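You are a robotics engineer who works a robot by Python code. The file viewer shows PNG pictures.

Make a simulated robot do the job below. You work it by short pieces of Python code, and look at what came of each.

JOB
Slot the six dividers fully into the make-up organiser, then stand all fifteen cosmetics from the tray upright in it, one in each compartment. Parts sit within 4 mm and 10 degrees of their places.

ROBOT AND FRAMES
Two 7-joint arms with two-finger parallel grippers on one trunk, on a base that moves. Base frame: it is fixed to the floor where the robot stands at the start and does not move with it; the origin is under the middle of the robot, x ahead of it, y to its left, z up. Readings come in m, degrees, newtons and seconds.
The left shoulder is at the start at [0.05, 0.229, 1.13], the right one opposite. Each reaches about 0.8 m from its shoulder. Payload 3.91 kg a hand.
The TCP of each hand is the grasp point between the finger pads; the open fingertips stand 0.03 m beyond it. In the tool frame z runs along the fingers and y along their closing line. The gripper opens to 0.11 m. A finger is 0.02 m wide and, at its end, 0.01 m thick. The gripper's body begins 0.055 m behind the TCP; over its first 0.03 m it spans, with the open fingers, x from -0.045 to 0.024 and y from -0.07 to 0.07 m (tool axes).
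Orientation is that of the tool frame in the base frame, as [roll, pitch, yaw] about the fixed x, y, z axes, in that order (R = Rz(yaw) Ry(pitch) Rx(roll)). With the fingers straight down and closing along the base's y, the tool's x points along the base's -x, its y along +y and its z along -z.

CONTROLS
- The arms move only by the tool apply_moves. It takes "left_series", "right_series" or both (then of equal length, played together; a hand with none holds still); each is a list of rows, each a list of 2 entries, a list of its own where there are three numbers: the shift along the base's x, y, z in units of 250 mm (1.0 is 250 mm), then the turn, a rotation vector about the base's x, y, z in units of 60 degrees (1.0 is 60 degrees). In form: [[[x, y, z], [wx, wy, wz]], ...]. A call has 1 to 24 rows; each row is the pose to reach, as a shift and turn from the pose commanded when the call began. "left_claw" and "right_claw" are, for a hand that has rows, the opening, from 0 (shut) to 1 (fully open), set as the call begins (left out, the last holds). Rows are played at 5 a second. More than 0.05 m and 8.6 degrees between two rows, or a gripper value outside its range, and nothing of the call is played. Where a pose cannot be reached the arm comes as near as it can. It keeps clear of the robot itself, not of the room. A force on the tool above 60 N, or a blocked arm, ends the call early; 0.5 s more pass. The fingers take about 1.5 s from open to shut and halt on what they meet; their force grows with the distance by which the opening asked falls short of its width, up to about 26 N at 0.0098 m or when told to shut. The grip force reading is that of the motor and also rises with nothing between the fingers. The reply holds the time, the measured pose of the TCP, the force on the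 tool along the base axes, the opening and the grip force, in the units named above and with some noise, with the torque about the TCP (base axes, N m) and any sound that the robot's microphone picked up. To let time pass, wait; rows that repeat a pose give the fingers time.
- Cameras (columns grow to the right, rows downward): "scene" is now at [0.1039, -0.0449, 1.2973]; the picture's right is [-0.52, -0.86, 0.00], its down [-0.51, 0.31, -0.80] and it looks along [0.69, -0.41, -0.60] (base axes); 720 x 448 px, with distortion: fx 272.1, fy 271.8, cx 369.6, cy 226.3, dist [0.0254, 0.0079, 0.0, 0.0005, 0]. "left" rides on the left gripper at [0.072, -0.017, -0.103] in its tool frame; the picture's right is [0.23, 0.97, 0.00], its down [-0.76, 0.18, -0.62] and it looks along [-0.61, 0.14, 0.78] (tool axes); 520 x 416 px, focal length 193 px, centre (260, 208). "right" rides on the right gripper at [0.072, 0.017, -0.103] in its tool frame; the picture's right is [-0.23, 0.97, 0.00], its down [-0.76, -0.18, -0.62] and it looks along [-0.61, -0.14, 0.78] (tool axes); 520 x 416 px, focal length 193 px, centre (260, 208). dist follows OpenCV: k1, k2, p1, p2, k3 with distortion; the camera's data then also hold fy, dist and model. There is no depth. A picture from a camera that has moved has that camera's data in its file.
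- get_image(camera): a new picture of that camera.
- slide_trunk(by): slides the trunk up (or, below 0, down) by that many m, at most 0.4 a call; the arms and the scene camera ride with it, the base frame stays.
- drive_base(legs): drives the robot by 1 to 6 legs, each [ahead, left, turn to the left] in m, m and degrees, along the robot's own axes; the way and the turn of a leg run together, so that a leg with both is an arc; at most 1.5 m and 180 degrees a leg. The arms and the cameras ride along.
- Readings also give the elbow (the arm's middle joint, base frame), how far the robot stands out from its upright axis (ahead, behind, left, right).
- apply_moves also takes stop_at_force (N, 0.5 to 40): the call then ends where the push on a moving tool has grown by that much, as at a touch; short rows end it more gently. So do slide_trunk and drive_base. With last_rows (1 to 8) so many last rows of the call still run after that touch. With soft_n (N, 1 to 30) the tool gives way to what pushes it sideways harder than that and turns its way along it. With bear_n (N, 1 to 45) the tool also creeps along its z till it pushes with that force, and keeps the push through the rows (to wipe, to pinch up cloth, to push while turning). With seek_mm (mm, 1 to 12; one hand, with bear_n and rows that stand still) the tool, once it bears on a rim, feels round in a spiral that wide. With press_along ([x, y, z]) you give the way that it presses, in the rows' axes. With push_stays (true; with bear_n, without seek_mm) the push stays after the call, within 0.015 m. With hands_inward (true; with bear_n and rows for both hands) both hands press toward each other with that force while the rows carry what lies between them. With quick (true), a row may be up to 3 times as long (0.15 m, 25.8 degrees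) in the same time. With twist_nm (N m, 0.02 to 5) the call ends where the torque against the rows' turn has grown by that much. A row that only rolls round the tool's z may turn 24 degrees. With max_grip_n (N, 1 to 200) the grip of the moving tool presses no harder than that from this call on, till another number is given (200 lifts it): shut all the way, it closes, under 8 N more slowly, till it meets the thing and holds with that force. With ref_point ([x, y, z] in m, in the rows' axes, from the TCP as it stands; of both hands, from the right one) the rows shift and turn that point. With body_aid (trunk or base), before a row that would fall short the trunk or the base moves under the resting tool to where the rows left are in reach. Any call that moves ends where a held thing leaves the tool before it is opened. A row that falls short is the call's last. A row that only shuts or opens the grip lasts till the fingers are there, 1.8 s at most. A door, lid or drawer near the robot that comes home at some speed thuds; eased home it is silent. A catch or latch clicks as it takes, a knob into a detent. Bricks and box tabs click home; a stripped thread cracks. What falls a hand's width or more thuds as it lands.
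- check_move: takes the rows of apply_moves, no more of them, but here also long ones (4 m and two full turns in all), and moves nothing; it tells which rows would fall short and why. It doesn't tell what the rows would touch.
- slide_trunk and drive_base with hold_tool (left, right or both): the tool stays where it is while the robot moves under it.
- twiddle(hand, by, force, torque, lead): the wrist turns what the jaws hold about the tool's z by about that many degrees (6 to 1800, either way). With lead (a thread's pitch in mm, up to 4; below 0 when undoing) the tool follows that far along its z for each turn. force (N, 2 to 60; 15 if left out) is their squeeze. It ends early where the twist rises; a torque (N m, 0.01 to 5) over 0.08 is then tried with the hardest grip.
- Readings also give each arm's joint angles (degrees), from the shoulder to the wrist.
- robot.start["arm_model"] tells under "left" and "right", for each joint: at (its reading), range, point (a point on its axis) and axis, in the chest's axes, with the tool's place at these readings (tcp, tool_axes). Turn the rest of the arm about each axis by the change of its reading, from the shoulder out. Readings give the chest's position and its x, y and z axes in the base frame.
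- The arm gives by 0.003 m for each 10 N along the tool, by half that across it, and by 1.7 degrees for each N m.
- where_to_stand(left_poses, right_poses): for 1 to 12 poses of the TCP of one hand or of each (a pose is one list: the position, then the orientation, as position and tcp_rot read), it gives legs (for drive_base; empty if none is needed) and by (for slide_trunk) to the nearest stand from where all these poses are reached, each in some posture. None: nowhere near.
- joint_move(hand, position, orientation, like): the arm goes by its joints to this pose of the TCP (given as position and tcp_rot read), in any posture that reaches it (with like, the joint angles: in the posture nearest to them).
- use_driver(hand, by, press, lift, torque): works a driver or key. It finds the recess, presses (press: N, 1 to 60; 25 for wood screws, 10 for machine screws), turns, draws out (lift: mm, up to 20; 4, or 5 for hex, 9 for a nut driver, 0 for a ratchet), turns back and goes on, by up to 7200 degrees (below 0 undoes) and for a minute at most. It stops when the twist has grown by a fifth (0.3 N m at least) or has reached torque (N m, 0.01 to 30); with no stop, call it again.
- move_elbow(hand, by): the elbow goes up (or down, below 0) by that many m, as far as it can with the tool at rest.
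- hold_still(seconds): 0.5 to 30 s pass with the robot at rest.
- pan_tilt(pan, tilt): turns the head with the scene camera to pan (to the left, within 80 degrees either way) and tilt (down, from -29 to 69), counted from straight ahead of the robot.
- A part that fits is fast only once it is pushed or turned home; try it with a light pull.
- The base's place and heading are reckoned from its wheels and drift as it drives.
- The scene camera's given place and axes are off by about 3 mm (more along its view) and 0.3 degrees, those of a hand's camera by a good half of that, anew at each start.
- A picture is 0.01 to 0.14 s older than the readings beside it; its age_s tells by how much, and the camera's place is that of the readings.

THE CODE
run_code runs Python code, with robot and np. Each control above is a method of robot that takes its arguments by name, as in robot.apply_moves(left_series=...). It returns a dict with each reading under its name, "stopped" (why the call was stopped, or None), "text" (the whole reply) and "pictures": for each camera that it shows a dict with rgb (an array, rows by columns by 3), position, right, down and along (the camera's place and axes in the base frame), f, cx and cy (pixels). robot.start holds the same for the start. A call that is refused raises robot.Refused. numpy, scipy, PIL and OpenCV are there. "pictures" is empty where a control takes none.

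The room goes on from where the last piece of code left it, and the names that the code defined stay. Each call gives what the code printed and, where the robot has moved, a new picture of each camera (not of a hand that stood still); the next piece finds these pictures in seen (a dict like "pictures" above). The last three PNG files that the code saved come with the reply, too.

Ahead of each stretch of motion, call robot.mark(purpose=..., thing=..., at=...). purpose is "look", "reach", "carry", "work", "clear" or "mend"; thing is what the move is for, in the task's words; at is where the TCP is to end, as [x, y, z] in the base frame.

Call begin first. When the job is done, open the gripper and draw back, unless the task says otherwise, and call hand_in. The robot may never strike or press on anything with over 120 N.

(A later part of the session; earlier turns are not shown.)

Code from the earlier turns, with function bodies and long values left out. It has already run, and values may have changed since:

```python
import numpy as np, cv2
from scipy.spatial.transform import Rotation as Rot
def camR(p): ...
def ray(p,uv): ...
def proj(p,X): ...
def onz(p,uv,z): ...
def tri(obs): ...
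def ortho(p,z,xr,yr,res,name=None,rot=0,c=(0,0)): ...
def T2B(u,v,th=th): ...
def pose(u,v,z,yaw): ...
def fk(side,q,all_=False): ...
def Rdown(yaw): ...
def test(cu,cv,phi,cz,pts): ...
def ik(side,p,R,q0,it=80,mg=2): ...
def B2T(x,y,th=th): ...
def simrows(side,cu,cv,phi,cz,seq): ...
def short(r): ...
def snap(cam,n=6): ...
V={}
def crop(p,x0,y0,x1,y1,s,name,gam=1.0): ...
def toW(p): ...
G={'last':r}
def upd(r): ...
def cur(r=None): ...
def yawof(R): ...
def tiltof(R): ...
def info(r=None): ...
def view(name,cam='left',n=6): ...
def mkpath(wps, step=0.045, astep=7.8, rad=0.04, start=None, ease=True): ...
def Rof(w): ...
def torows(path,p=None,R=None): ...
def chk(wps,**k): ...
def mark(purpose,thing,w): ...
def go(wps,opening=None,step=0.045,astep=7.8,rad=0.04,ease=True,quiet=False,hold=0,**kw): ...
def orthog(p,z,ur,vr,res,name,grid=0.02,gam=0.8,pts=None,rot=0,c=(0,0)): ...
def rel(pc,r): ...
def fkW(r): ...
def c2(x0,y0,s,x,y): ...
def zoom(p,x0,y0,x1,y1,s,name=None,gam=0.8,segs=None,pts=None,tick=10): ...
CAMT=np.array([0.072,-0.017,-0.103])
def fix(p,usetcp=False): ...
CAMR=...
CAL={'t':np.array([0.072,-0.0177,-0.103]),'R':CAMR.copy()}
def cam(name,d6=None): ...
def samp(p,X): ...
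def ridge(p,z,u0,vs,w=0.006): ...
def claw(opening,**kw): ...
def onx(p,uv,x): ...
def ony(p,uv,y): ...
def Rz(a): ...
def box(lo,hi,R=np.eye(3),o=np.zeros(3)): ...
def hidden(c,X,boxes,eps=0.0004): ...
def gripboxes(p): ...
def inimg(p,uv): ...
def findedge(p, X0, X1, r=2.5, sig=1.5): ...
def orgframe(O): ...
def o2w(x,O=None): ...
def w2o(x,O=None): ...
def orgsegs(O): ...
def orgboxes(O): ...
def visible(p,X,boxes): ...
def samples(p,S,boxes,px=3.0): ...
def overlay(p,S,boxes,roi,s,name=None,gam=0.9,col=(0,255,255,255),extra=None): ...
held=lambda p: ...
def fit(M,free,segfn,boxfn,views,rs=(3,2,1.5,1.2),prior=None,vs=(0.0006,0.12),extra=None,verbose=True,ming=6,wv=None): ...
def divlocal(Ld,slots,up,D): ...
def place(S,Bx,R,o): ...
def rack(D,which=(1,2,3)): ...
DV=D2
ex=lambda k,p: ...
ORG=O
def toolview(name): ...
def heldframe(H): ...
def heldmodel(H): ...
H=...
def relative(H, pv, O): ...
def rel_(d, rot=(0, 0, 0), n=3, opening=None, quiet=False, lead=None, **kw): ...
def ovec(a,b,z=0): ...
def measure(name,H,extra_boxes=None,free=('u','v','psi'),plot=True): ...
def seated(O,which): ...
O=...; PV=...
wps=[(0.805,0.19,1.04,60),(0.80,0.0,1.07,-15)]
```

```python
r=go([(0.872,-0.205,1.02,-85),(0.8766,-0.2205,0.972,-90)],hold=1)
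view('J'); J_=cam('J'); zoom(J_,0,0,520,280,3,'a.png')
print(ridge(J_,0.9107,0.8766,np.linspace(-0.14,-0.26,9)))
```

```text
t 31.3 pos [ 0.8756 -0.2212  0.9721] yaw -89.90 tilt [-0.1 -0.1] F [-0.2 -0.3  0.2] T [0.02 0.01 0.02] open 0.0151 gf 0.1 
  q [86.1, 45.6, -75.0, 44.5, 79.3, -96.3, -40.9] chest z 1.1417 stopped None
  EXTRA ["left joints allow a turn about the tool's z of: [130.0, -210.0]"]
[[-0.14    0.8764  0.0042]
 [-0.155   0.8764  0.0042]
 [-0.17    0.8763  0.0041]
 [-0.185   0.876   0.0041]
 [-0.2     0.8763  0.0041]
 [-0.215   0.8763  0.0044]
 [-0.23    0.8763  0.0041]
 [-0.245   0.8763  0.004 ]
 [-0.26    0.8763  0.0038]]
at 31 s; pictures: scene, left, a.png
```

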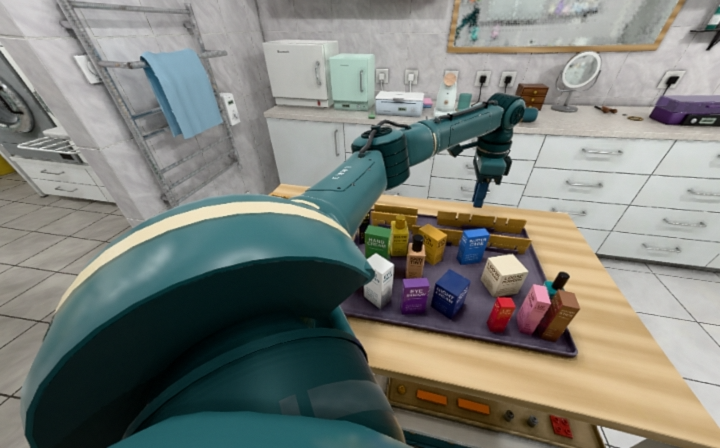

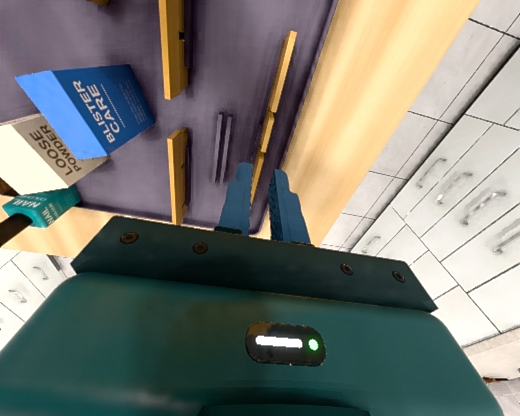

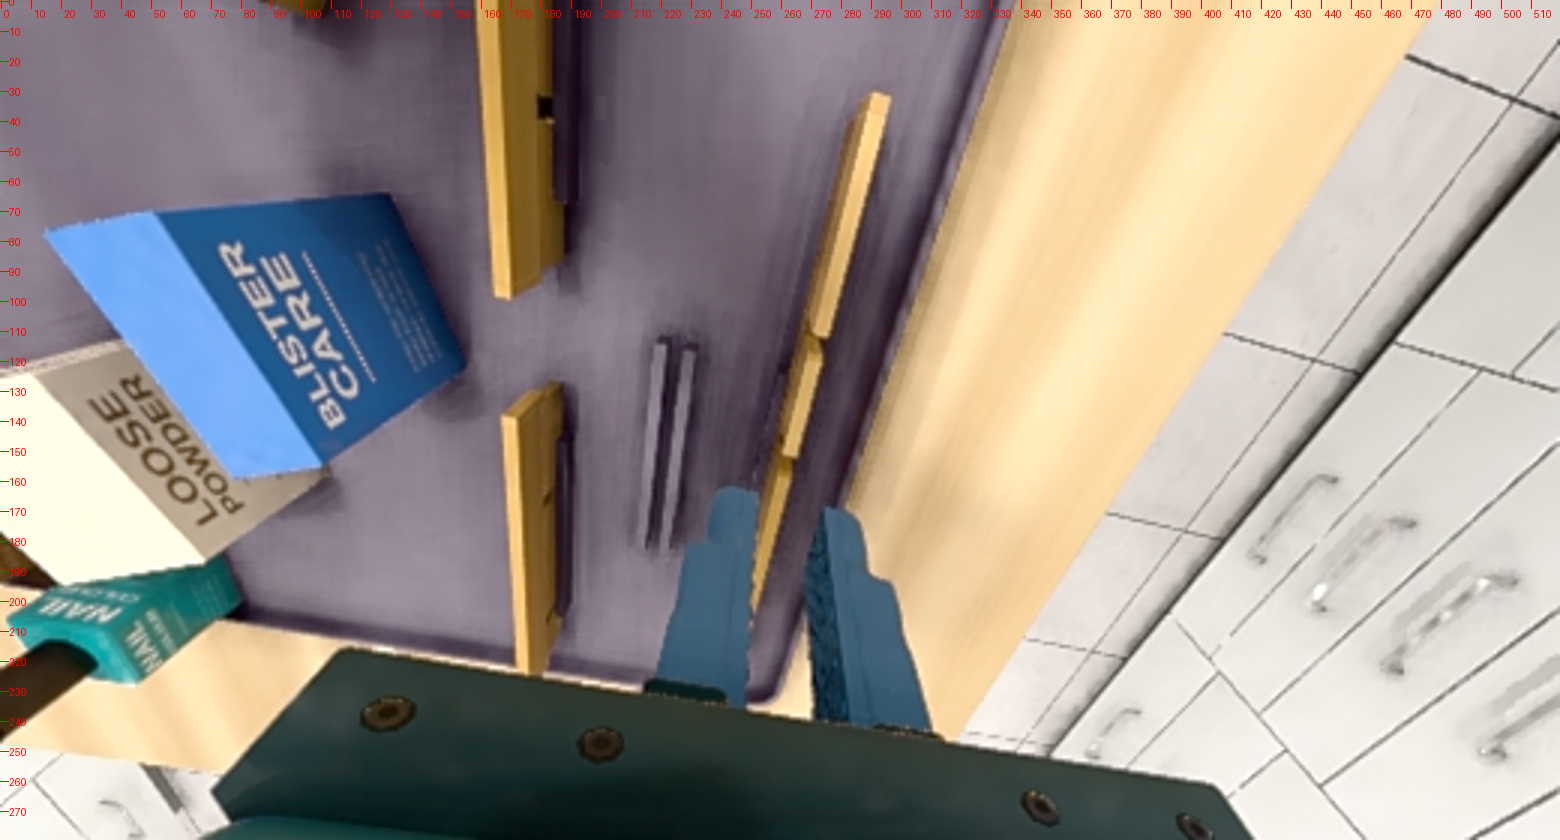

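```python
print(onz(J_,[(293,31.3)],0.9107))
r=rel_((0.0007,0.0005,-0.053),n=4)
claw(0.0)
view('K',n=4)
mark('carry','long divider',(0.752,0.226,0.932))
p=cur()[0]
wps=[(p[0],p[1],1.035,-90),(0.70,-0.06,1.09,-20)]
if chk(wps+[(0.752,0.226,1.02,82),(0.752,0.226,0.93,82)]):
    r=go(wps,rad=0.04)
    view('L'); zoom(cam('L'),0,0,520,280,3,'a.png')
```

```text
[[ 0.8761 -0.1341  0.9107]]
t 32.5 pos [ 0.8776 -0.2215  0.9192] yaw -89.90 tilt [-0.1 -0.1] F [-0.2 -0.4  0.4] T [0.01 0.   0.01] open 0.0151 gf 0.1 
  q [80.2, 44.9, -74.3, 43.1, 78.9, -90.7, -41.7] chest z 1.1417 stopped None
  EXTRA ["left joints allow a turn about the tool's z of: [130.0, -210.0]"]
t 33.1 pos [ 0.8773 -0.2217  0.9192] yaw -89.90 tilt [-0.1 -0.1] F [-1.3  0.2 -0.5] T [-0.03  0.04 -0.03] open 0.0036 gf 26.2 
  q [80.2, 44.9, -74.3, 43.2, 78.9, -90.8, -41.7] chest z 1.1417 stopped None
  EXTRA ["left joints allow a turn about the tool's z of: [130.0, -210.0]"]
28 rows; every row is in reach
t 36.2 pos [ 0.7002 -0.0593  1.0876] yaw -19.90 tilt [-0.21  0.29] F [-0.2 -0.2 -0.9] T [ 0.01  0.   -0.01] open 0.0032 gf 25.8 
  q [86.4, 86.3, -61.1, 110.7, 99.6, -113.5, 57.4] chest z 1.1473 stopped None
  EXTRA ["left joints allow a turn about the tool's z of: [230.0, -110.0]"]
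at 36 s; pictures: scene, left, a.png
```

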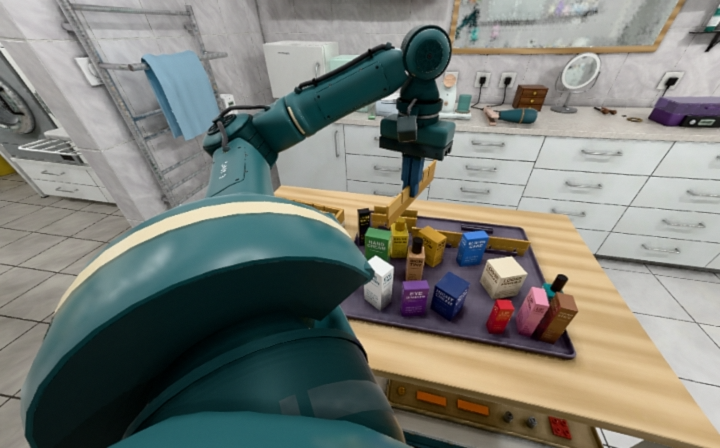

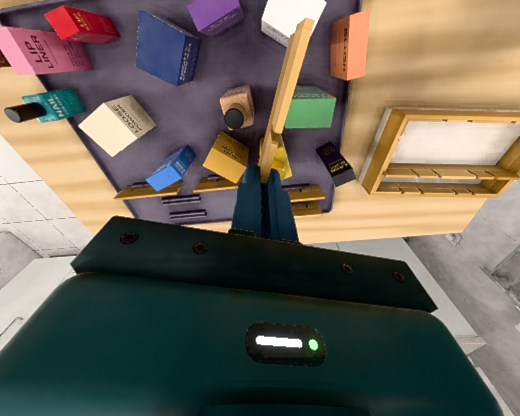

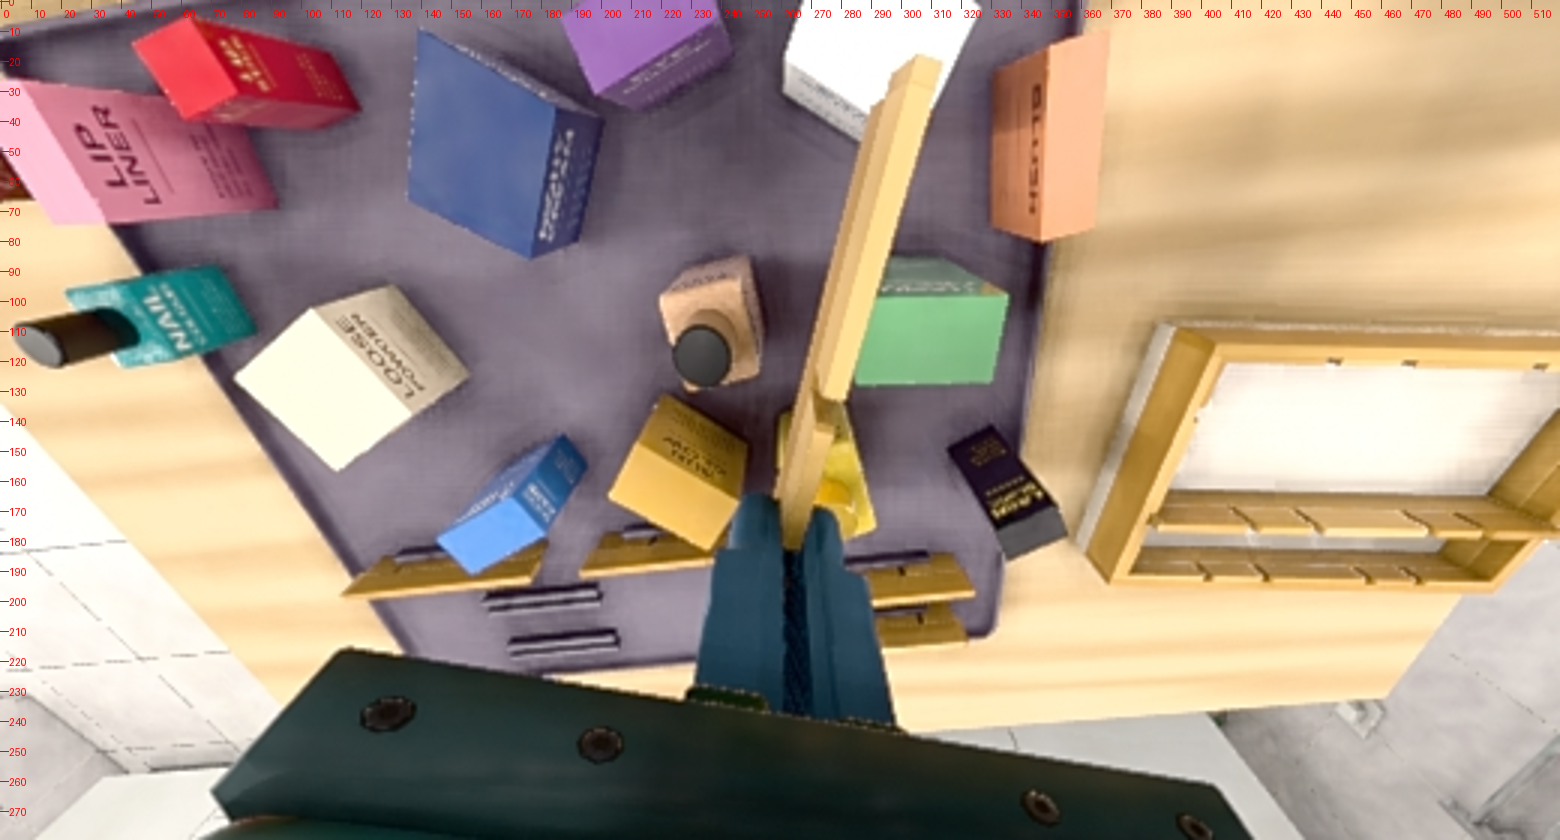

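```python
def fit(M,free,segfn,boxfn,views,rs=(3,2,1.5,1.2),prior=None,vs=(0.0006,0.12),extra=None,verbose=True,ming=6,wv=None,px=3.0,keep=None):
    M=dict(M)
    for k in ('mx','my','mz','rxm','rym','rzm'): M.setdefault(k,0.)
    M0=dict(M); D6={k:np.zeros(6) for k in views}; sc={k:(0.3 if k.startswith(('psi','yaw','rx','ry','rz')) else 0.001) for k in free}
    base={k:cam(k) for k in views}
    def pv(k,d,m):
        p=dict(base[k]); R=Rot.from_rotvec(d[3:]).as_matrix()
        if p.get('cam')=='left':
            Rt=R@p['R']; c0=p['position']+d[:3]; p['tcp']=c0-Rt@CAL['t']; p['R']=Rt
            p['position']=c0+Rt@np.array([m['mx'],m['my'],m['mz']])
            Mx=CAL['R']@Rot.from_rotvec(np.radians([m['rxm'],m['rym'],m['rzm']])).as_matrix().T@Rt.T; p['right'],p['down'],p['along']=Mx
        else:
            p['position']=p['position']+d[:3]
            for a in ('right','down','along'): p[a]=R@p[a]
        return p
    s6={k:np.r_[[vs[0]*(1 if base[k].get('cam')=='left' else 6)]*3,[np.radians(vs[1])*(1 if base[k].get('cam')=='left' else 3)]*3] for k in views}
    nf=len(free)
    for r in rs:
        obs={}
        S=segfn(M); BB=boxfn(M)
        for k in views:
            p=pv(k,D6[k],M); I,T=samples(p,S,BB+(extra(k,p) if extra else []),px)
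            if keep is not None and len(I): ok=keep(k,I); I,T=I[ok],T[ok]
            if len(I)==0: continue
            d=S[I,1]-S[I,0]; X=S[I,0]+d*T[:,None]
            q,n,off,g=findedge(p,X,X+d*0.01,r,r*0.6); base[k]['_sp']=p['_sp']; V[k]['_sp']=p['_sp']; ok=g>ming
            if ok.sum(): obs[k]=(I[ok],T[ok],q[ok],n[ok],np.clip(g[ok]/30,0.3,1)*(wv.get(k,1) if wv else 1))
        def un(x):
            m=dict(M)
            for i,k in enumerate(free): m[k]=M0[k]+x[i]*sc[k]
            return m,{k:x[nf+6*j:nf+6*j+6]*s6[k] for j,k in enumerate(views)}
        def rv(k,S,m,d):
            I,T,q,n,w=obs[k]; return ((proj(pv(k,d,m),S[I,0]+(S[I,1]-S[I,0])*T[:,None])-q)*n).sum(1)
        def raw(x):
            m,d6=un(x); S=segfn(m); return np.concatenate([rv(k,S,m,d6[k]) for k in obs])
        x=np.r_[[(M[k]-M0[k])/sc[k] for k in free],np.concatenate([D6[k]/s6[k] for k in views])]
        pw=np.r_[[sc[k]/((prior or {}).get(k,sc[k]*10)) for k in free],np.ones(6*len(views))]
        w0=np.concatenate([obs[k][4] for k in obs]); e0=raw(x); J=np.zeros((len(e0),len(x)))
        for i in range(nf):
            xx=x.copy(); xx[i]+=0.01; J[:,i]=(raw(xx)-e0)/0.01
        m,d6=un(x); S=segfn(m); o=0; sl={}
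        for k in obs:
            j=views.index(k); n_=len(obs[k][0]); sl[k]=slice(o,o+n_); o+=n_
            for i in range(6):
                d=d6[k].copy(); d[i]+=0.01*s6[k][i]; J[sl[k],nf+6*j+i]=(rv(k,S,m,d)-e0[sl[k]])/0.01
        dx=np.zeros(len(x))
        for it in range(15):
            e=e0+J@dx; s_=0.35 if it>4 else max(0.35,r*0.5); w=(w0*0.7/0.35)**2/(1+(e/s_)**2)
            Hh=J.T@(J*w[:,None])+np.diag(pw**2); dx=np.linalg.solve(Hh,-J.T@(w*e0)-pw**2*x)
        x=x+dx; M,D6=un(x)
    sd=np.sqrt(np.diag(np.linalg.inv(Hh))); G['sd']={k:sd[i]*sc[k] for i,k in enumerate(free)}; e=raw(x)
    if verbose:
        print(' '.join('%s=%.4f(%.4f)'%(k,M[k],G['sd'][k]) for k in free))
        for k in obs: print('  ',k,len(obs[k][0]),'mad %.2f'%np.median(np.abs(e[sl[k]])),(D6[k][:3]*1000).round(1),np.degrees(D6[k][3:]).round(2))
    return M,{k:pv(k,D6[k],M) for k in views}
MOUNT=['mx','my','mz','rxm','rym','rzm']; MPR=dict(mx=0.0015,my=0.0007,mz=0.0015,rxm=0.25,rym=0.25,rzm=0.25)
def ex(k,p):
    B=[box([0.75,0.03,0.86],[0.80,0.075,0.965])]
    if k in ('D','E','F','G','L'): B+=held(p)
    if k in ('H','I','L'): B+=seated(ORG,['L2'])[1][5:]
    return B
n0=len(orgsegs(ORG))
O,PV=fit(ORG,'u v psi z W L t h a1 a2 b1 b2 b3 b4 g dg daL2 dbL2 dzL2 rxL2 ryL2 psiL2'.split()+MOUNT,lambda O:seated(O,['L2'])[0],orgboxes,['A','D','E','F','G','H','I','L'],extra=ex,prior=MPR,rs=(2,1.5,1.2,1.2),keep=lambda k,I:(I<n0)|(k in 'HIL'))
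overlay(PV['I'],*seated(O,['L2']),None,None,'a.png');overlay(PV['L'],*seated(O,['L2']),None,None,'b.png')
```

```text
u=0.7172(0.0004) v=0.1406(0.0004) psi=-7.9941(0.1625) z=0.9125(0.0016) W=0.1135(0.0003) L=0.2100(0.0006) t=0.0080(0.0000) h=0.0345(0.0001) a1=0.0221(0.0002) a2=0.0781(0.0003) b1=0.0475(0.0001) b2=0.0814(0.0002) b3=0.1412(0.0004) b4=0.1712(0.0005) g=0.0051(0.0001) dg=0.0029(0.0001) daL2=-0.0012(0.0003) dbL2=0.0021(0.0004) dzL2=-0.0083(0.0009) rxL2=1.3437(0.4108) ryL2=0.4508(0.6156) psiL2=-0.0733(0.0753) mx=0.0004(0.0006) my=0.0009(0.0005) mz=0.0000(0.0015) rxm=0.1558(0.0581) rym=0.2322(0.0533) rzm=-0.0298(0.1592)
   A 242 mad 0.15 [0.3 0.3 0.4] [ 0.06 -0.07 -0.03]
   D 263 mad 0.11 [0.2 0.1 0.5] [ 0.02 -0.12 -0.05]
   E 513 mad 0.09 [-0.2 -0.3 -1. ] [-0.08 -0.03 -0.03]
   F 538 mad 0.10 [-0.4 -0.8  0.3] [-0.06 -0.   -0.02]
   G 557 mad 0.09 [-0.2  0.2 -0.6] [-0.06  0.02 -0.01]
   H 490 mad 0.09 [0.2 0.4 0.3] [-0.05  0.02 -0.02]
   I 438 mad 0.26 [ 0.7 -0.2 -0.1] [-0.05 -0.13  0.06]
   L 390 mad 0.16 [-0.6  0.2  0.3] [0.07 0.02 0.1 ]
at 36 s; pictures: a.png, b.png
```

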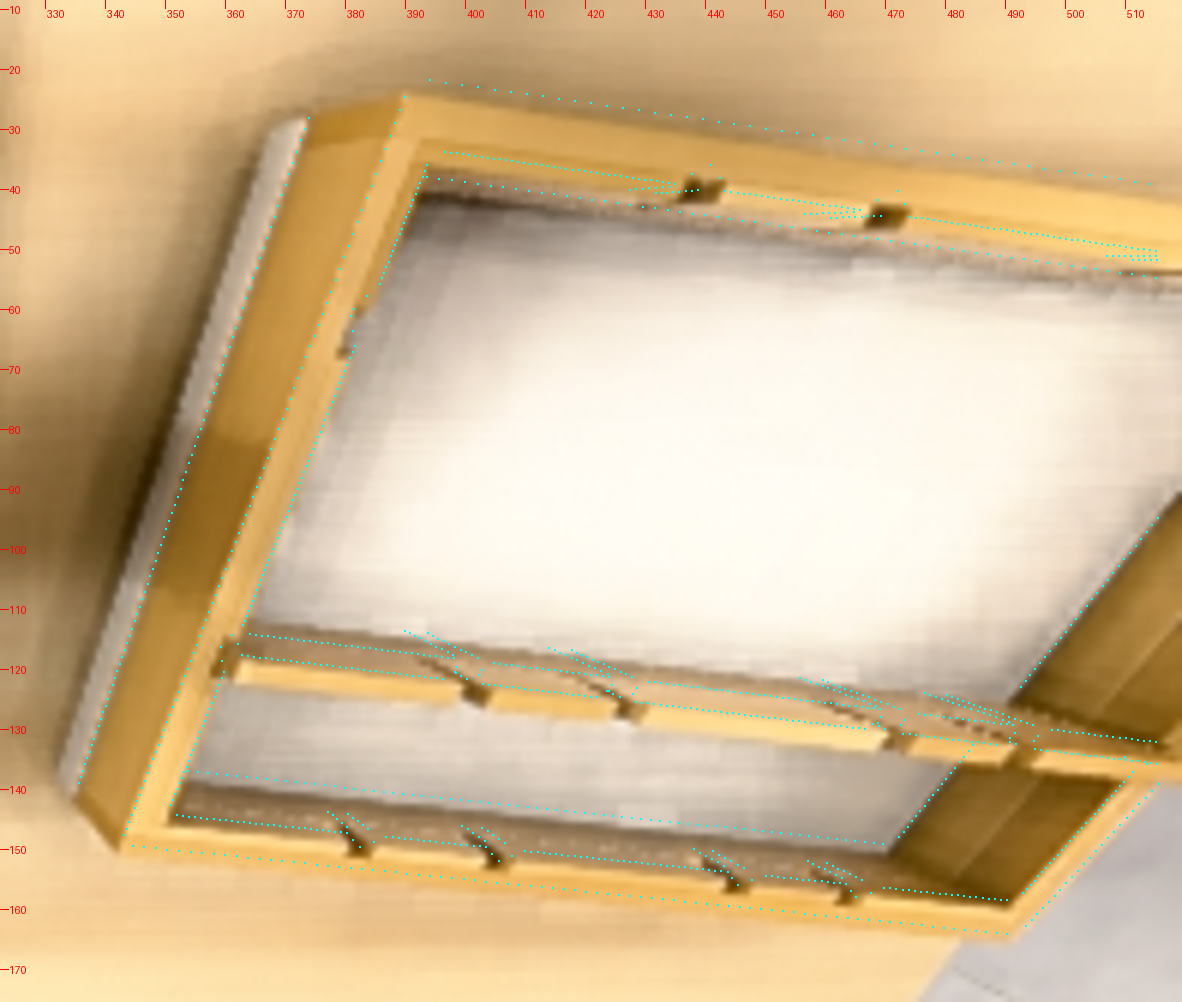

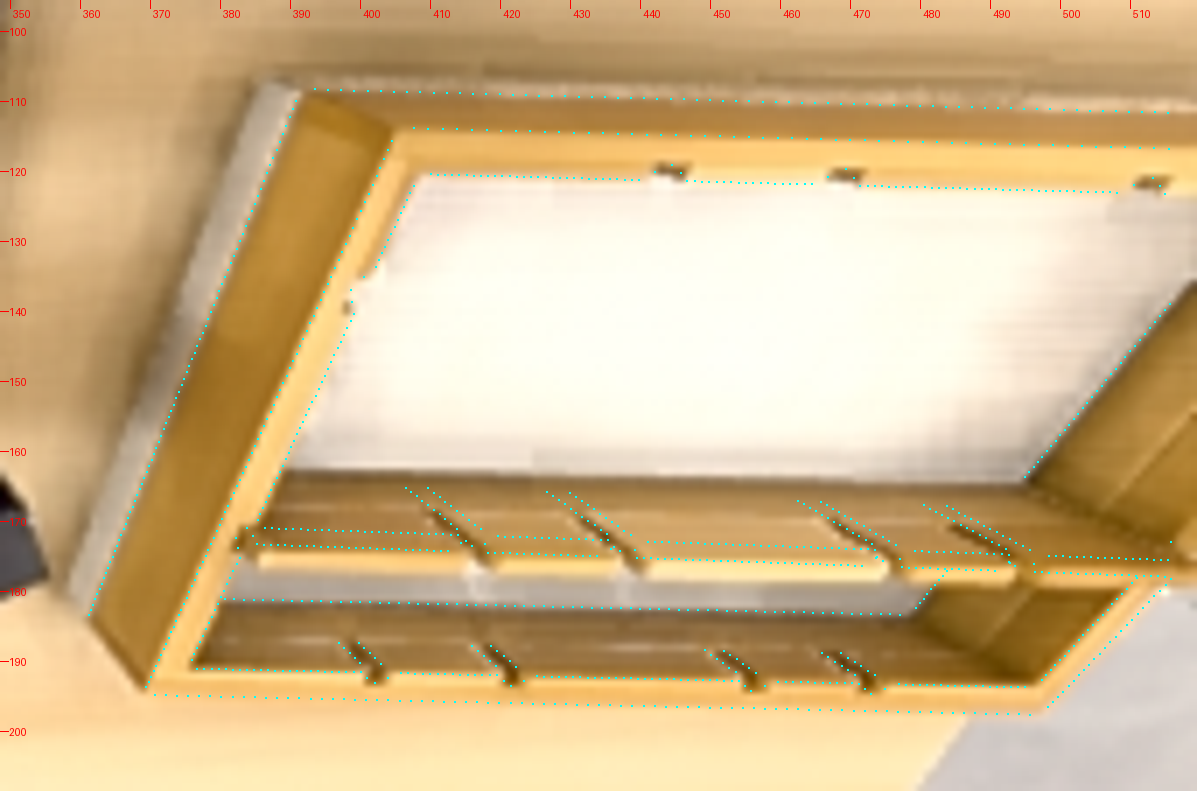

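```python
def givenpose(p):
    R=camR(p).T@CAMR; return p['position']-R@CAMT,R
for k in V:
    if V[k].get('cam')=='left' and not k.startswith('T_'):
        t,R=givenpose(V[k]); print(k,((t-V[k]['tcp'])*1000).round(1),np.degrees(Rot.from_matrix(R@V[k]['R'].T).as_rotvec()).round(2))
for k in ('I',):
    V[k]['tcp0'],V[k]['R0']=V[k]['tcp'],V[k]['R']; V[k]['tcp'],V[k]['R']=givenpose(V[k])
O,PV=fit(ORG,['u','v'],orgsegs,orgboxes,['I'],extra=ex,rs=(4,3,2,1.2),vs=(0.002,0.4),prior=dict(u=1e-5,v=1e-5))
V['I']['tcp'],V['I']['R']=PV['I']['tcp'],PV['I']['R']
O,PV=fit(ORG,'u v psi z W L t h a1 a2 b1 b2 b3 b4 g dg daL2 dbL2 dzL2 rxL2 ryL2 psiL2'.split()+MOUNT,lambda O:seated(O,['L2'])[0],orgboxes,['A','D','E','F','G','H','I','L'],extra=ex,prior=MPR,rs=(2,1.5,1.2,1.2),keep=lambda k,I:(I<n0)|(k in 'HIL'))
overlay(PV['I'],*seated(O,['L2']),None,None,'a.png');overlay(PV['L'],*seated(O,['L2']),None,None,'b.png')
```

```text
d_left [-0.8 -0.9 -0. ] [0.09 0.17 0.05]
A [ 1.   0.2 -0.4] [-0.02 -0.1   0.05]
A0 [-0.1 -1.2 -1.3] [ 0.01 -0.14 -0.02]
B [-1.1 -1.1 -0.1] [ 0.01 -0.04 -0.09]
C [ 0.  -0.8  0.4] [-0.07 -0.13  0.07]
C2 [ 0.8 -1.4 -2. ] [-0.11  0.   -0.05]
C3 [-1.1 -0.3  0.5] [-0.18  0.02  0.15]
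D [ 1.5 -0.2 -0.2] [-0.15 -0.07 -0.04]
E [ 0.7 -0.4 -0.2] [-0.13  0.06 -0.02]
F [-1.1 -0.9  0.3] [-0.08  0.04 -0.02]
G [ 0.3 -0.9 -1. ] [-0.13  0.11 -0.06]
H [-0.3  0.   0.8] [-0.24  0.08  0.04]
I [-0.5 -1.  -0.5] [ 0.06 -0.02 -0.01]
J [ 0.5  0.4 -1. ] [ 0.04 -0.    0.08]
K [-0.6  0.8 -0.1] [0.07 0.15 0.12]
L [-1.  0.  1.] [-0.06  0.04  0.05]
u=0.7175(0.0000) v=0.1416(0.0000)
   I 450 mad 0.16 [-0.7  1.4 -0.6] [0.21 0.08 0.24]
u=0.7175(0.0004) v=0.1411(0.0004) psi=-7.9857(0.1628) z=0.9125(0.0016) W=0.1135(0.0003) L=0.2106(0.0006) t=0.0080(0.0000) h=0.0345(0.0001) a1=0.0221(0.0002) a2=0.0784(0.0003) b1=0.0475(0.0001) b2=0.0814(0.0002) b3=0.1412(0.0004) b4=0.1706(0.0005) g=0.0051(0.0001) dg=0.0029(0.0001) daL2=-0.0004(0.0002) dbL2=-0.0002(0.0002) dzL2=0.0007(0.0004) rxL2=-0.1172(0.1980) ryL2=0.0088(0.1291) psiL2=0.0936(0.0459) mx=0.0000(0.0006) my=0.0007(0.0005) mz=-0.0000(0.0015) rxm=0.1273(0.0578) rym=0.1902(0.0536) rzm=-0.0006(0.1588)
   A 243 mad 0.15 [0.2 0.4 0.3] [ 0.08 -0.02  0.03]
   D 261 mad 0.10 [0.2 0.1 0.3] [ 0.   -0.13 -0.02]
   E 509 mad 0.10 [-0.2 -0.2 -1.1] [-0.11 -0.04  0.  ]
   F 534 mad 0.09 [-0.4 -0.7  0.2] [-0.09 -0.01  0.01]
   G 554 mad 0.09 [-0.2  0.3 -0.7] [-0.1   0.01  0.03]
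   H 566 mad 0.11 [0.3 0.3 0.2] [-0.05  0.05  0.01]
   I 626 mad 0.16 [-0.  -0.2 -0.6] [-0.05 -0.14 -0.07]
   L 414 mad 0.28 [0.1 0.1 1.5] [ 0.01 -0.13  0.02]
at 36 s; pictures: a.png, b.png
```

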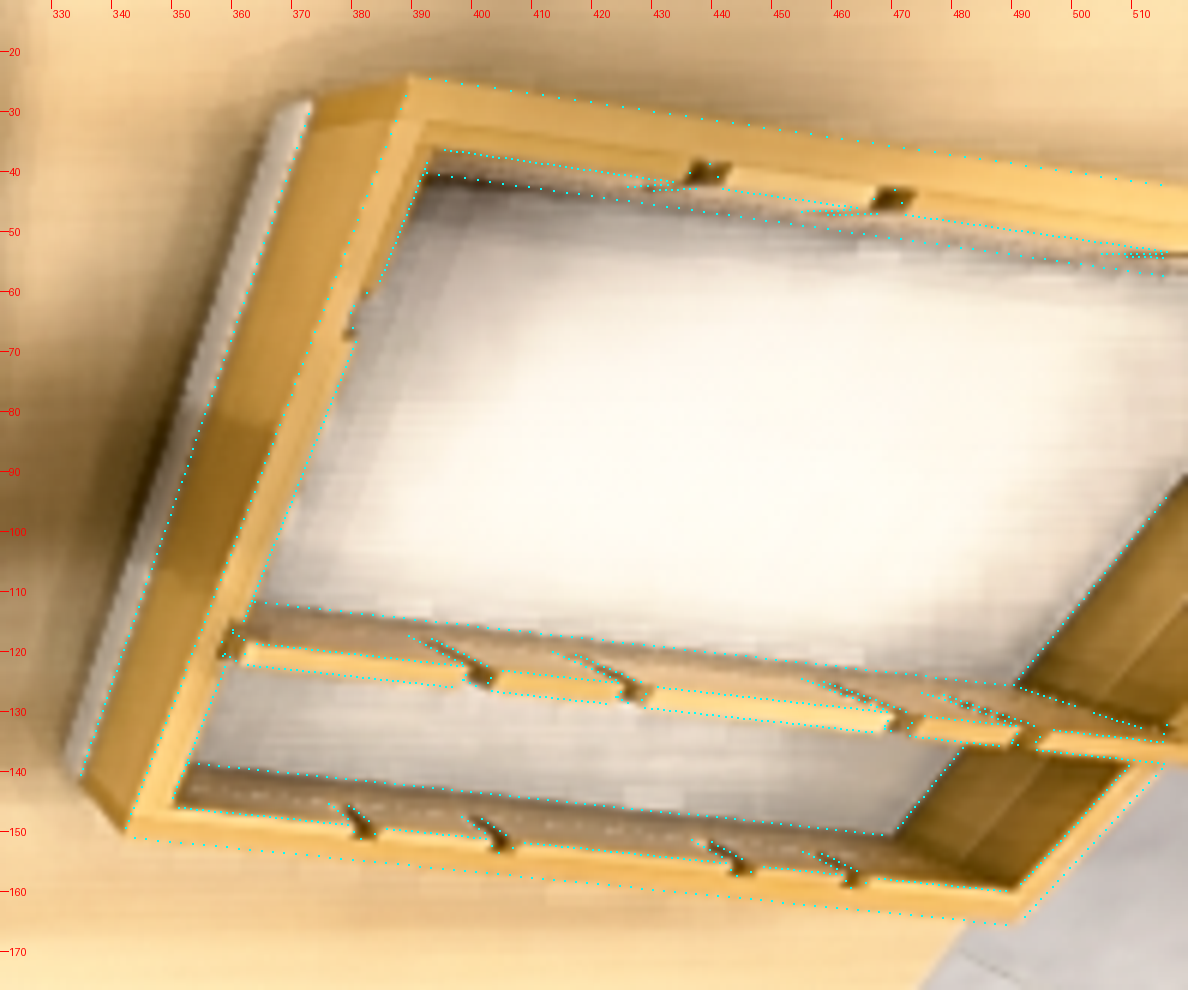

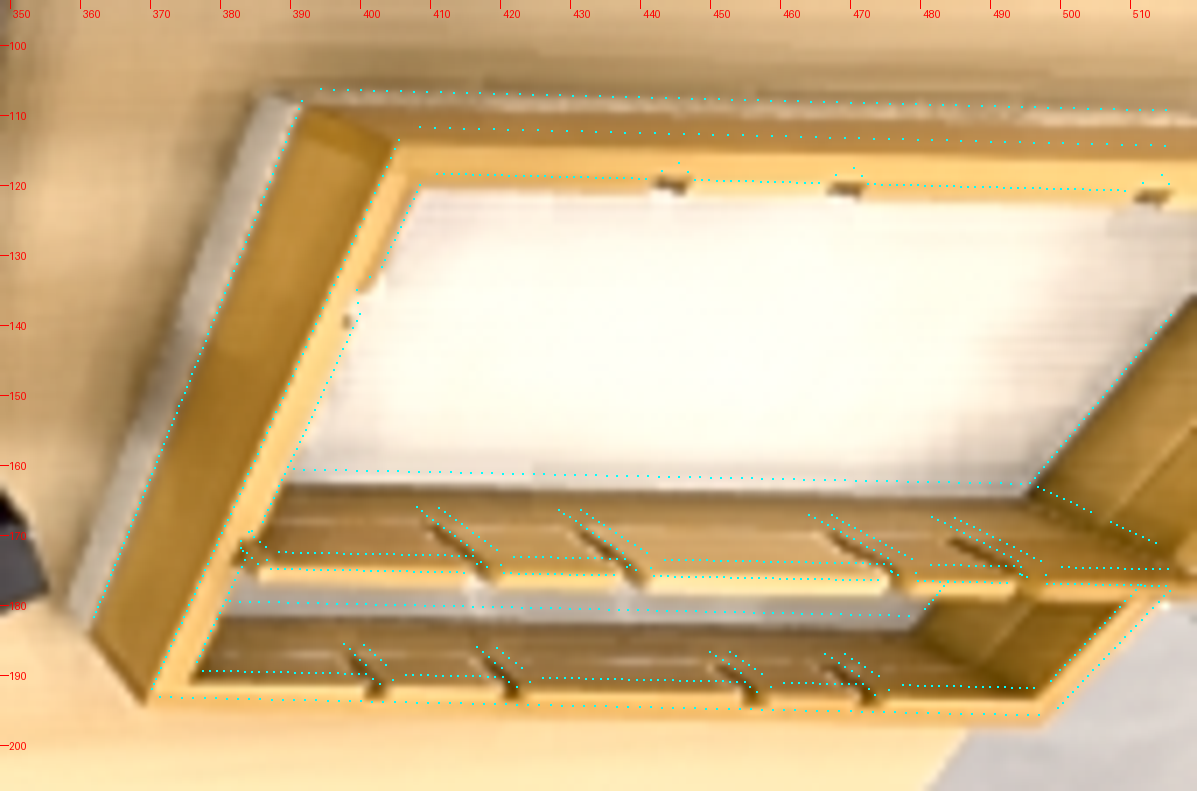

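```python
V['I']['tcp'],V['I']['R']=V['I']['tcp0'],V['I']['R0']
def getposes(views,segfn,boxfn,M,extra,rs=(4,3,2,1.2)):
    for k in views:
        _,PV=fit(M,['u'],segfn,boxfn,[k],extra=extra,rs=rs,vs=(0.002,0.5),prior=dict(u=1e-6))
getposes(['A','I','L'],orgsegs,orgboxes,ORG,ex)
O0=dict(ORG,rym=0.45,rxm=0.15,mx=-0.0005)
O,PV=fit(O0,'u v psi z W L t h a1 a2 b1 b2 b3 b4 g dg daL2 dbL2 dzL2 rxL2 ryL2 psiL2'.split()+MOUNT,lambda O:seated(O,['L2'])[0],orgboxes,['A','D','E','F','G','H','I','L'],extra=ex,prior=MPR,rs=(3,2.5,2,1.5,1.2,1.2),keep=lambda k,I:(I<n0)|(k in 'HIL'))
overlay(PV['I'],*seated(O,['L2']),None,None,'a.png');overlay(PV['L'],*seated(O,['L2']),None,None,'b.png')
```

```text
u=0.7175(0.0000)
   A 243 mad 0.14 [0.3 0.2 0.8] [0.02 0.14 0.13]
u=0.7175(0.0000)
   I 438 mad 0.18 [-0.7  0.1 -2.4] [0.39 0.09 0.26]
u=0.7175(0.0000)
   L 344 mad 0.13 [-0.9  0.6  0.6] [0.19 0.25 0.22]
u=0.7177(0.0004) v=0.1401(0.0004) psi=-8.0496(0.1625) z=0.9123(0.0016) W=0.1137(0.0003) L=0.2102(0.0006) t=0.0080(0.0000) h=0.0346(0.0001) a1=0.0223(0.0002) a2=0.0787(0.0003) b1=0.0477(0.0001) b2=0.0815(0.0002) b3=0.1414(0.0004) b4=0.1709(0.0005) g=0.0050(0.0001) dg=0.0029(0.0001) daL2=-0.0006(0.0003) dbL2=-0.0002(0.0002) dzL2=0.0012(0.0004) rxL2=-0.0577(0.1692) ryL2=-0.0618(0.1768) psiL2=0.1014(0.0480) mx=0.0010(0.0006) my=0.0002(0.0005) mz=-0.0000(0.0015) rxm=0.1420(0.0569) rym=0.2506(0.0527) rzm=0.0306(0.1588)
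   A 241 mad 0.15 [0.4 0.2 0.5] [ 0.05 -0.11 -0.05]
   D 261 mad 0.11 [0.3 0.1 0.6] [ 0.03 -0.11 -0.03]
   E 520 mad 0.10 [-0.2 -0.3 -0.9] [-0.06 -0.03 -0.03]
   F 538 mad 0.10 [-0.3 -0.8  0.3] [-0.04 -0.01 -0.02]
   G 554 mad 0.09 [-0.1  0.2 -0.6] [-0.05  0.02 -0.  ]
   H 576 mad 0.11 [0.3 0.4 0.4] [-0.04  0.04 -0.01]
   I 563 mad 0.15 [-0.1 -0.2 -0.6] [ 0.01 -0.1   0.09]
   L 438 mad 0.15 [-0.3  0.2  0.6] [ 0.04 -0.02  0.05]
at 36 s; pictures: a.png, b.png
```

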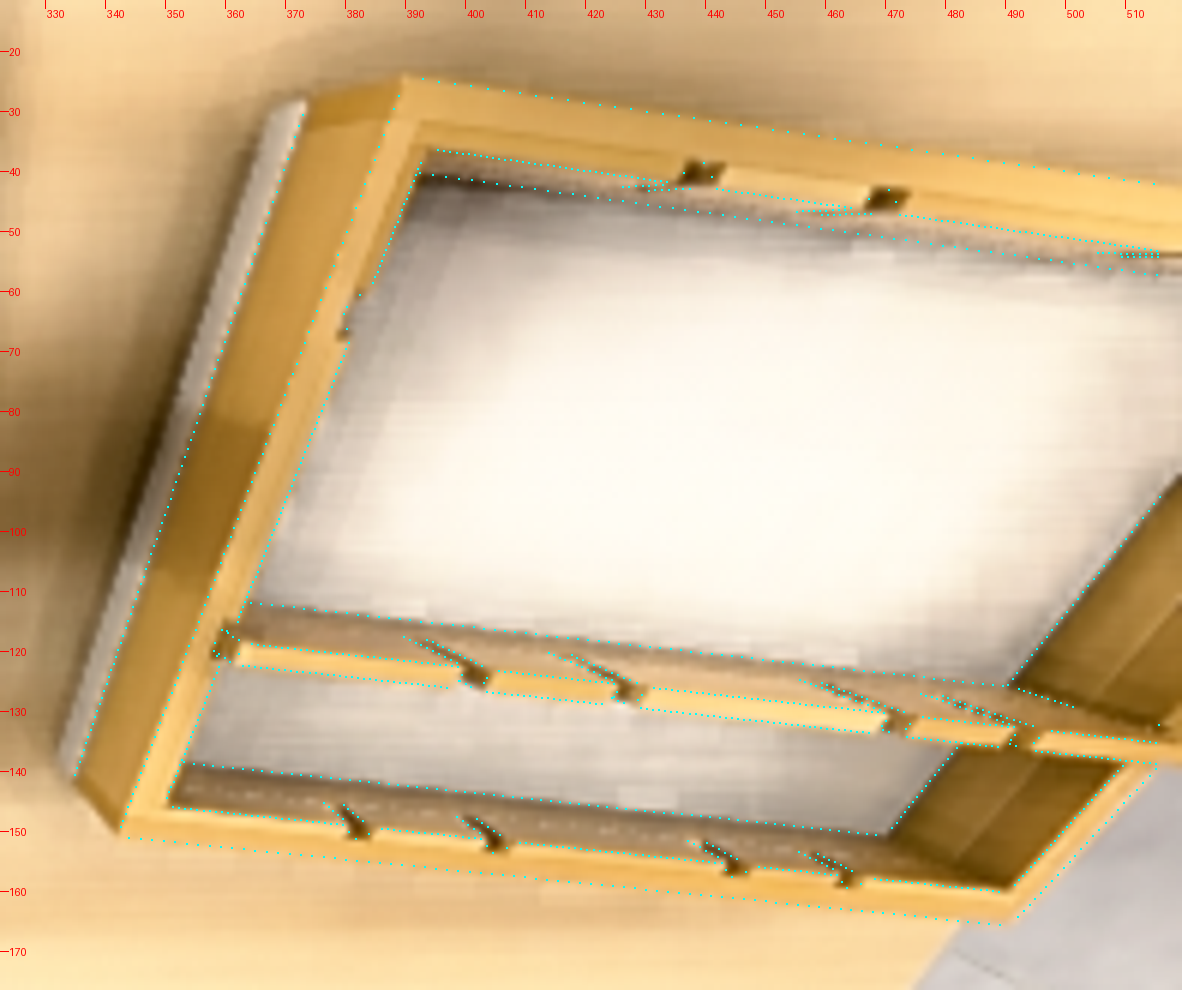

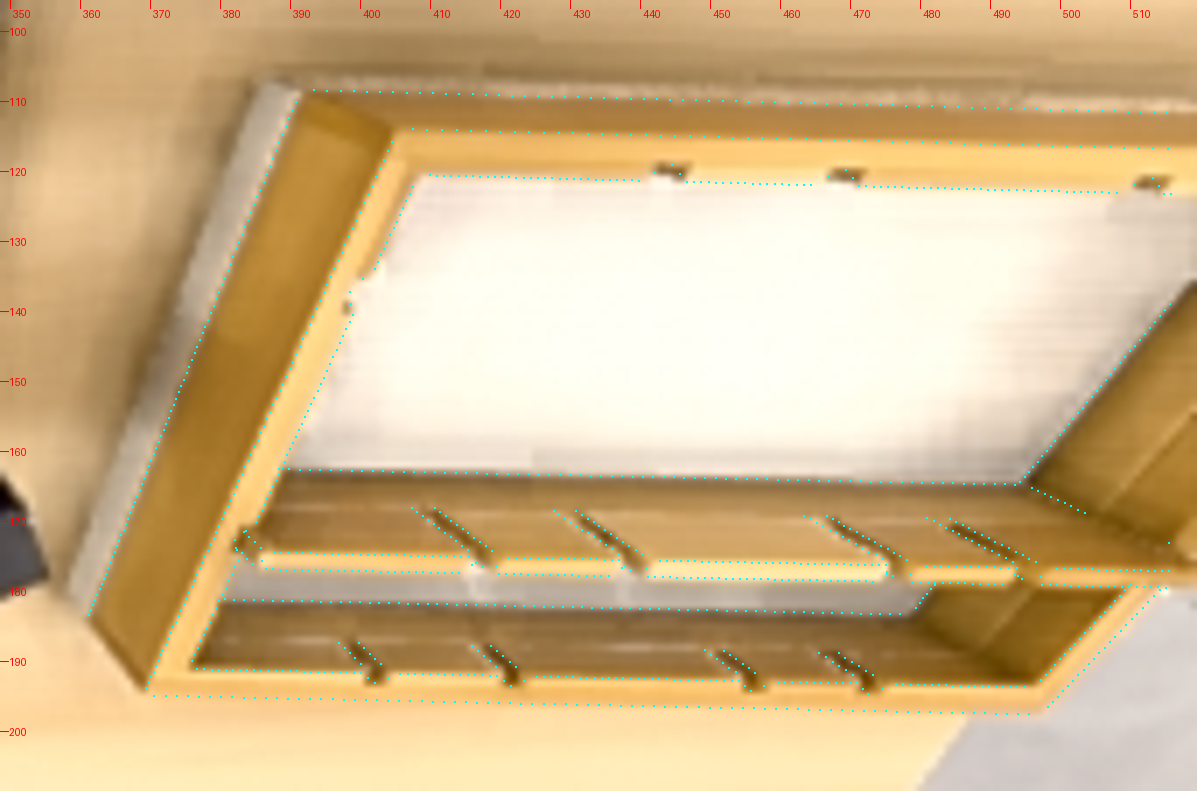

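```python
def applymount(M):
    CAL['t']=CAL['t']+[M['mx'],M['my'],M['mz']]; CAL['R']=CAL['R']@Rot.from_rotvec(np.radians([M['rxm'],M['rym'],M['rzm']])).as_matrix().T
    for k in MOUNT: M[k]=0.
applymount(O); ORG=O; ORG.update(hd=0.045,dzL2=0.,a2=0.0782,daL2=-0.0001,c=0.0005,Ll=ORG['L']-0.001,Ls=ORG['W']-0.001,gs=0.005)
DV.update(hd=0.045,Ll=ORG['Ll'],Ls=ORG['Ls'],gs=0.005,**{'s%d'%i:ORG['b%d'%i]-0.0005 for i in (1,2,3,4)})
def fitheld(H,names,prior=dict(z=0.0007,rx=0.2,ry=0.2)):
    return fit(H,['x','y','z','rx','ry','psi'],lambda H:heldmodel(H)[0],lambda H:heldmodel(H)[1],[toolview(n) for n in names],vs=(1e-6,1e-4),prior=prior,rs=(3,2,1.5,1.2))
H1,_=fitheld(dict(DV,kind='L',x=0.0866,y=0.,z=0.0083,rx=0.,ry=0.,psi=0.),['C3'])
H,PT=fitheld(dict(DV,kind='L',x=0.0845,y=0.,z=0.0083,rx=0.,ry=0.,psi=0.),['K','L'])
overlay(PT['T_K'],*heldmodel(H),(240,0,330,200),6,'b.png')
w=o2w([ORG['a1'],H['x']+0.0005,0]); yaw=90+ORG['psi']; print(w,yaw)
wps=[(w[0]-0.01,w[1]-0.04,1.06,yaw-8),(w[0],w[1],1.0,yaw),(w[0],w[1],0.972,yaw)]
mark('carry','long divider',(w[0],w[1],0.932))
if chk(wps+[(w[0],w[1],0.928,yaw)]):
    r=go(wps,rad=0.03,hold=1)
    X,O,H2=measure('M',H,seated(ORG,['L2'])[1][5:])
```

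```text
x=0.0878(0.0001) y=0.0001(0.0001) z=0.0088(0.0004) rx=0.2439(0.0947) ry=0.0347(0.1851) psi=0.0644(0.0721)
   T_C3 146 mad 0.09 [-0. -0. -0.] [-0. -0. -0.]
x=0.0862(0.0001) y=0.0002(0.0001) z=0.0086(0.0004) rx=0.2353(0.0839) ry=-0.0530(0.1772) psi=0.1466(0.0628)
   T_K 141 mad 0.19 [-0. -0.  0.] [ 0. -0.  0.]
   T_L 141 mad 0.18 [ 0.  0. -0.] [-0.  0. -0.]
[0.7519 0.2228 0.9123] 81.95043659925555
17 rows; every row is in reach
t 39.8 pos [0.7515 0.2233 0.9725] yaw 81.80 tilt [0.11 0.08] F [-0.7  0.7 -0.1] T [-0.02 -0.01 -0.04] open 0.0032 gf 26.6 
  q [72.9, 124.1, -81.7, 96.7, 98.7, -83.1, 105.4] chest z 1.1468 stopped None
  EXTRA ["left joints allow a turn about the tool's z of: [270.0, -70.0]"]
u=0.7175(0.0006) v=0.1407(0.0006) psi=-8.0902(0.1199)
   M 432 mad 0.11 [ 0.  -0.1 -0.7] [0.06 0.12 0.  ]
x=0.0862(0.0001) y=0.0001(0.0001) z=0.0087(0.0003) rx=0.0727(0.0851) ry=-0.0459(0.1449) psi=0.0092(0.0743)
   T_M 141 mad 0.07 [ 0.  0. -0.] [ 0. -0.  0.]
[[ 21.6   0.4  50.7]
 [ 22.  209.6  51.4]
 [ 21.5   0.5  23.7]
 [ 21.9 209.7  24.4]
 [ 21.4   0.5   5.7]
 [ 21.9 209.7   6.4]] 
 tcp [0.7513 0.2233 0.9719] yaw 81.80 [0.1779 0.2   ]
at 40 s; pictures: scene, left, b.png, a.png
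```

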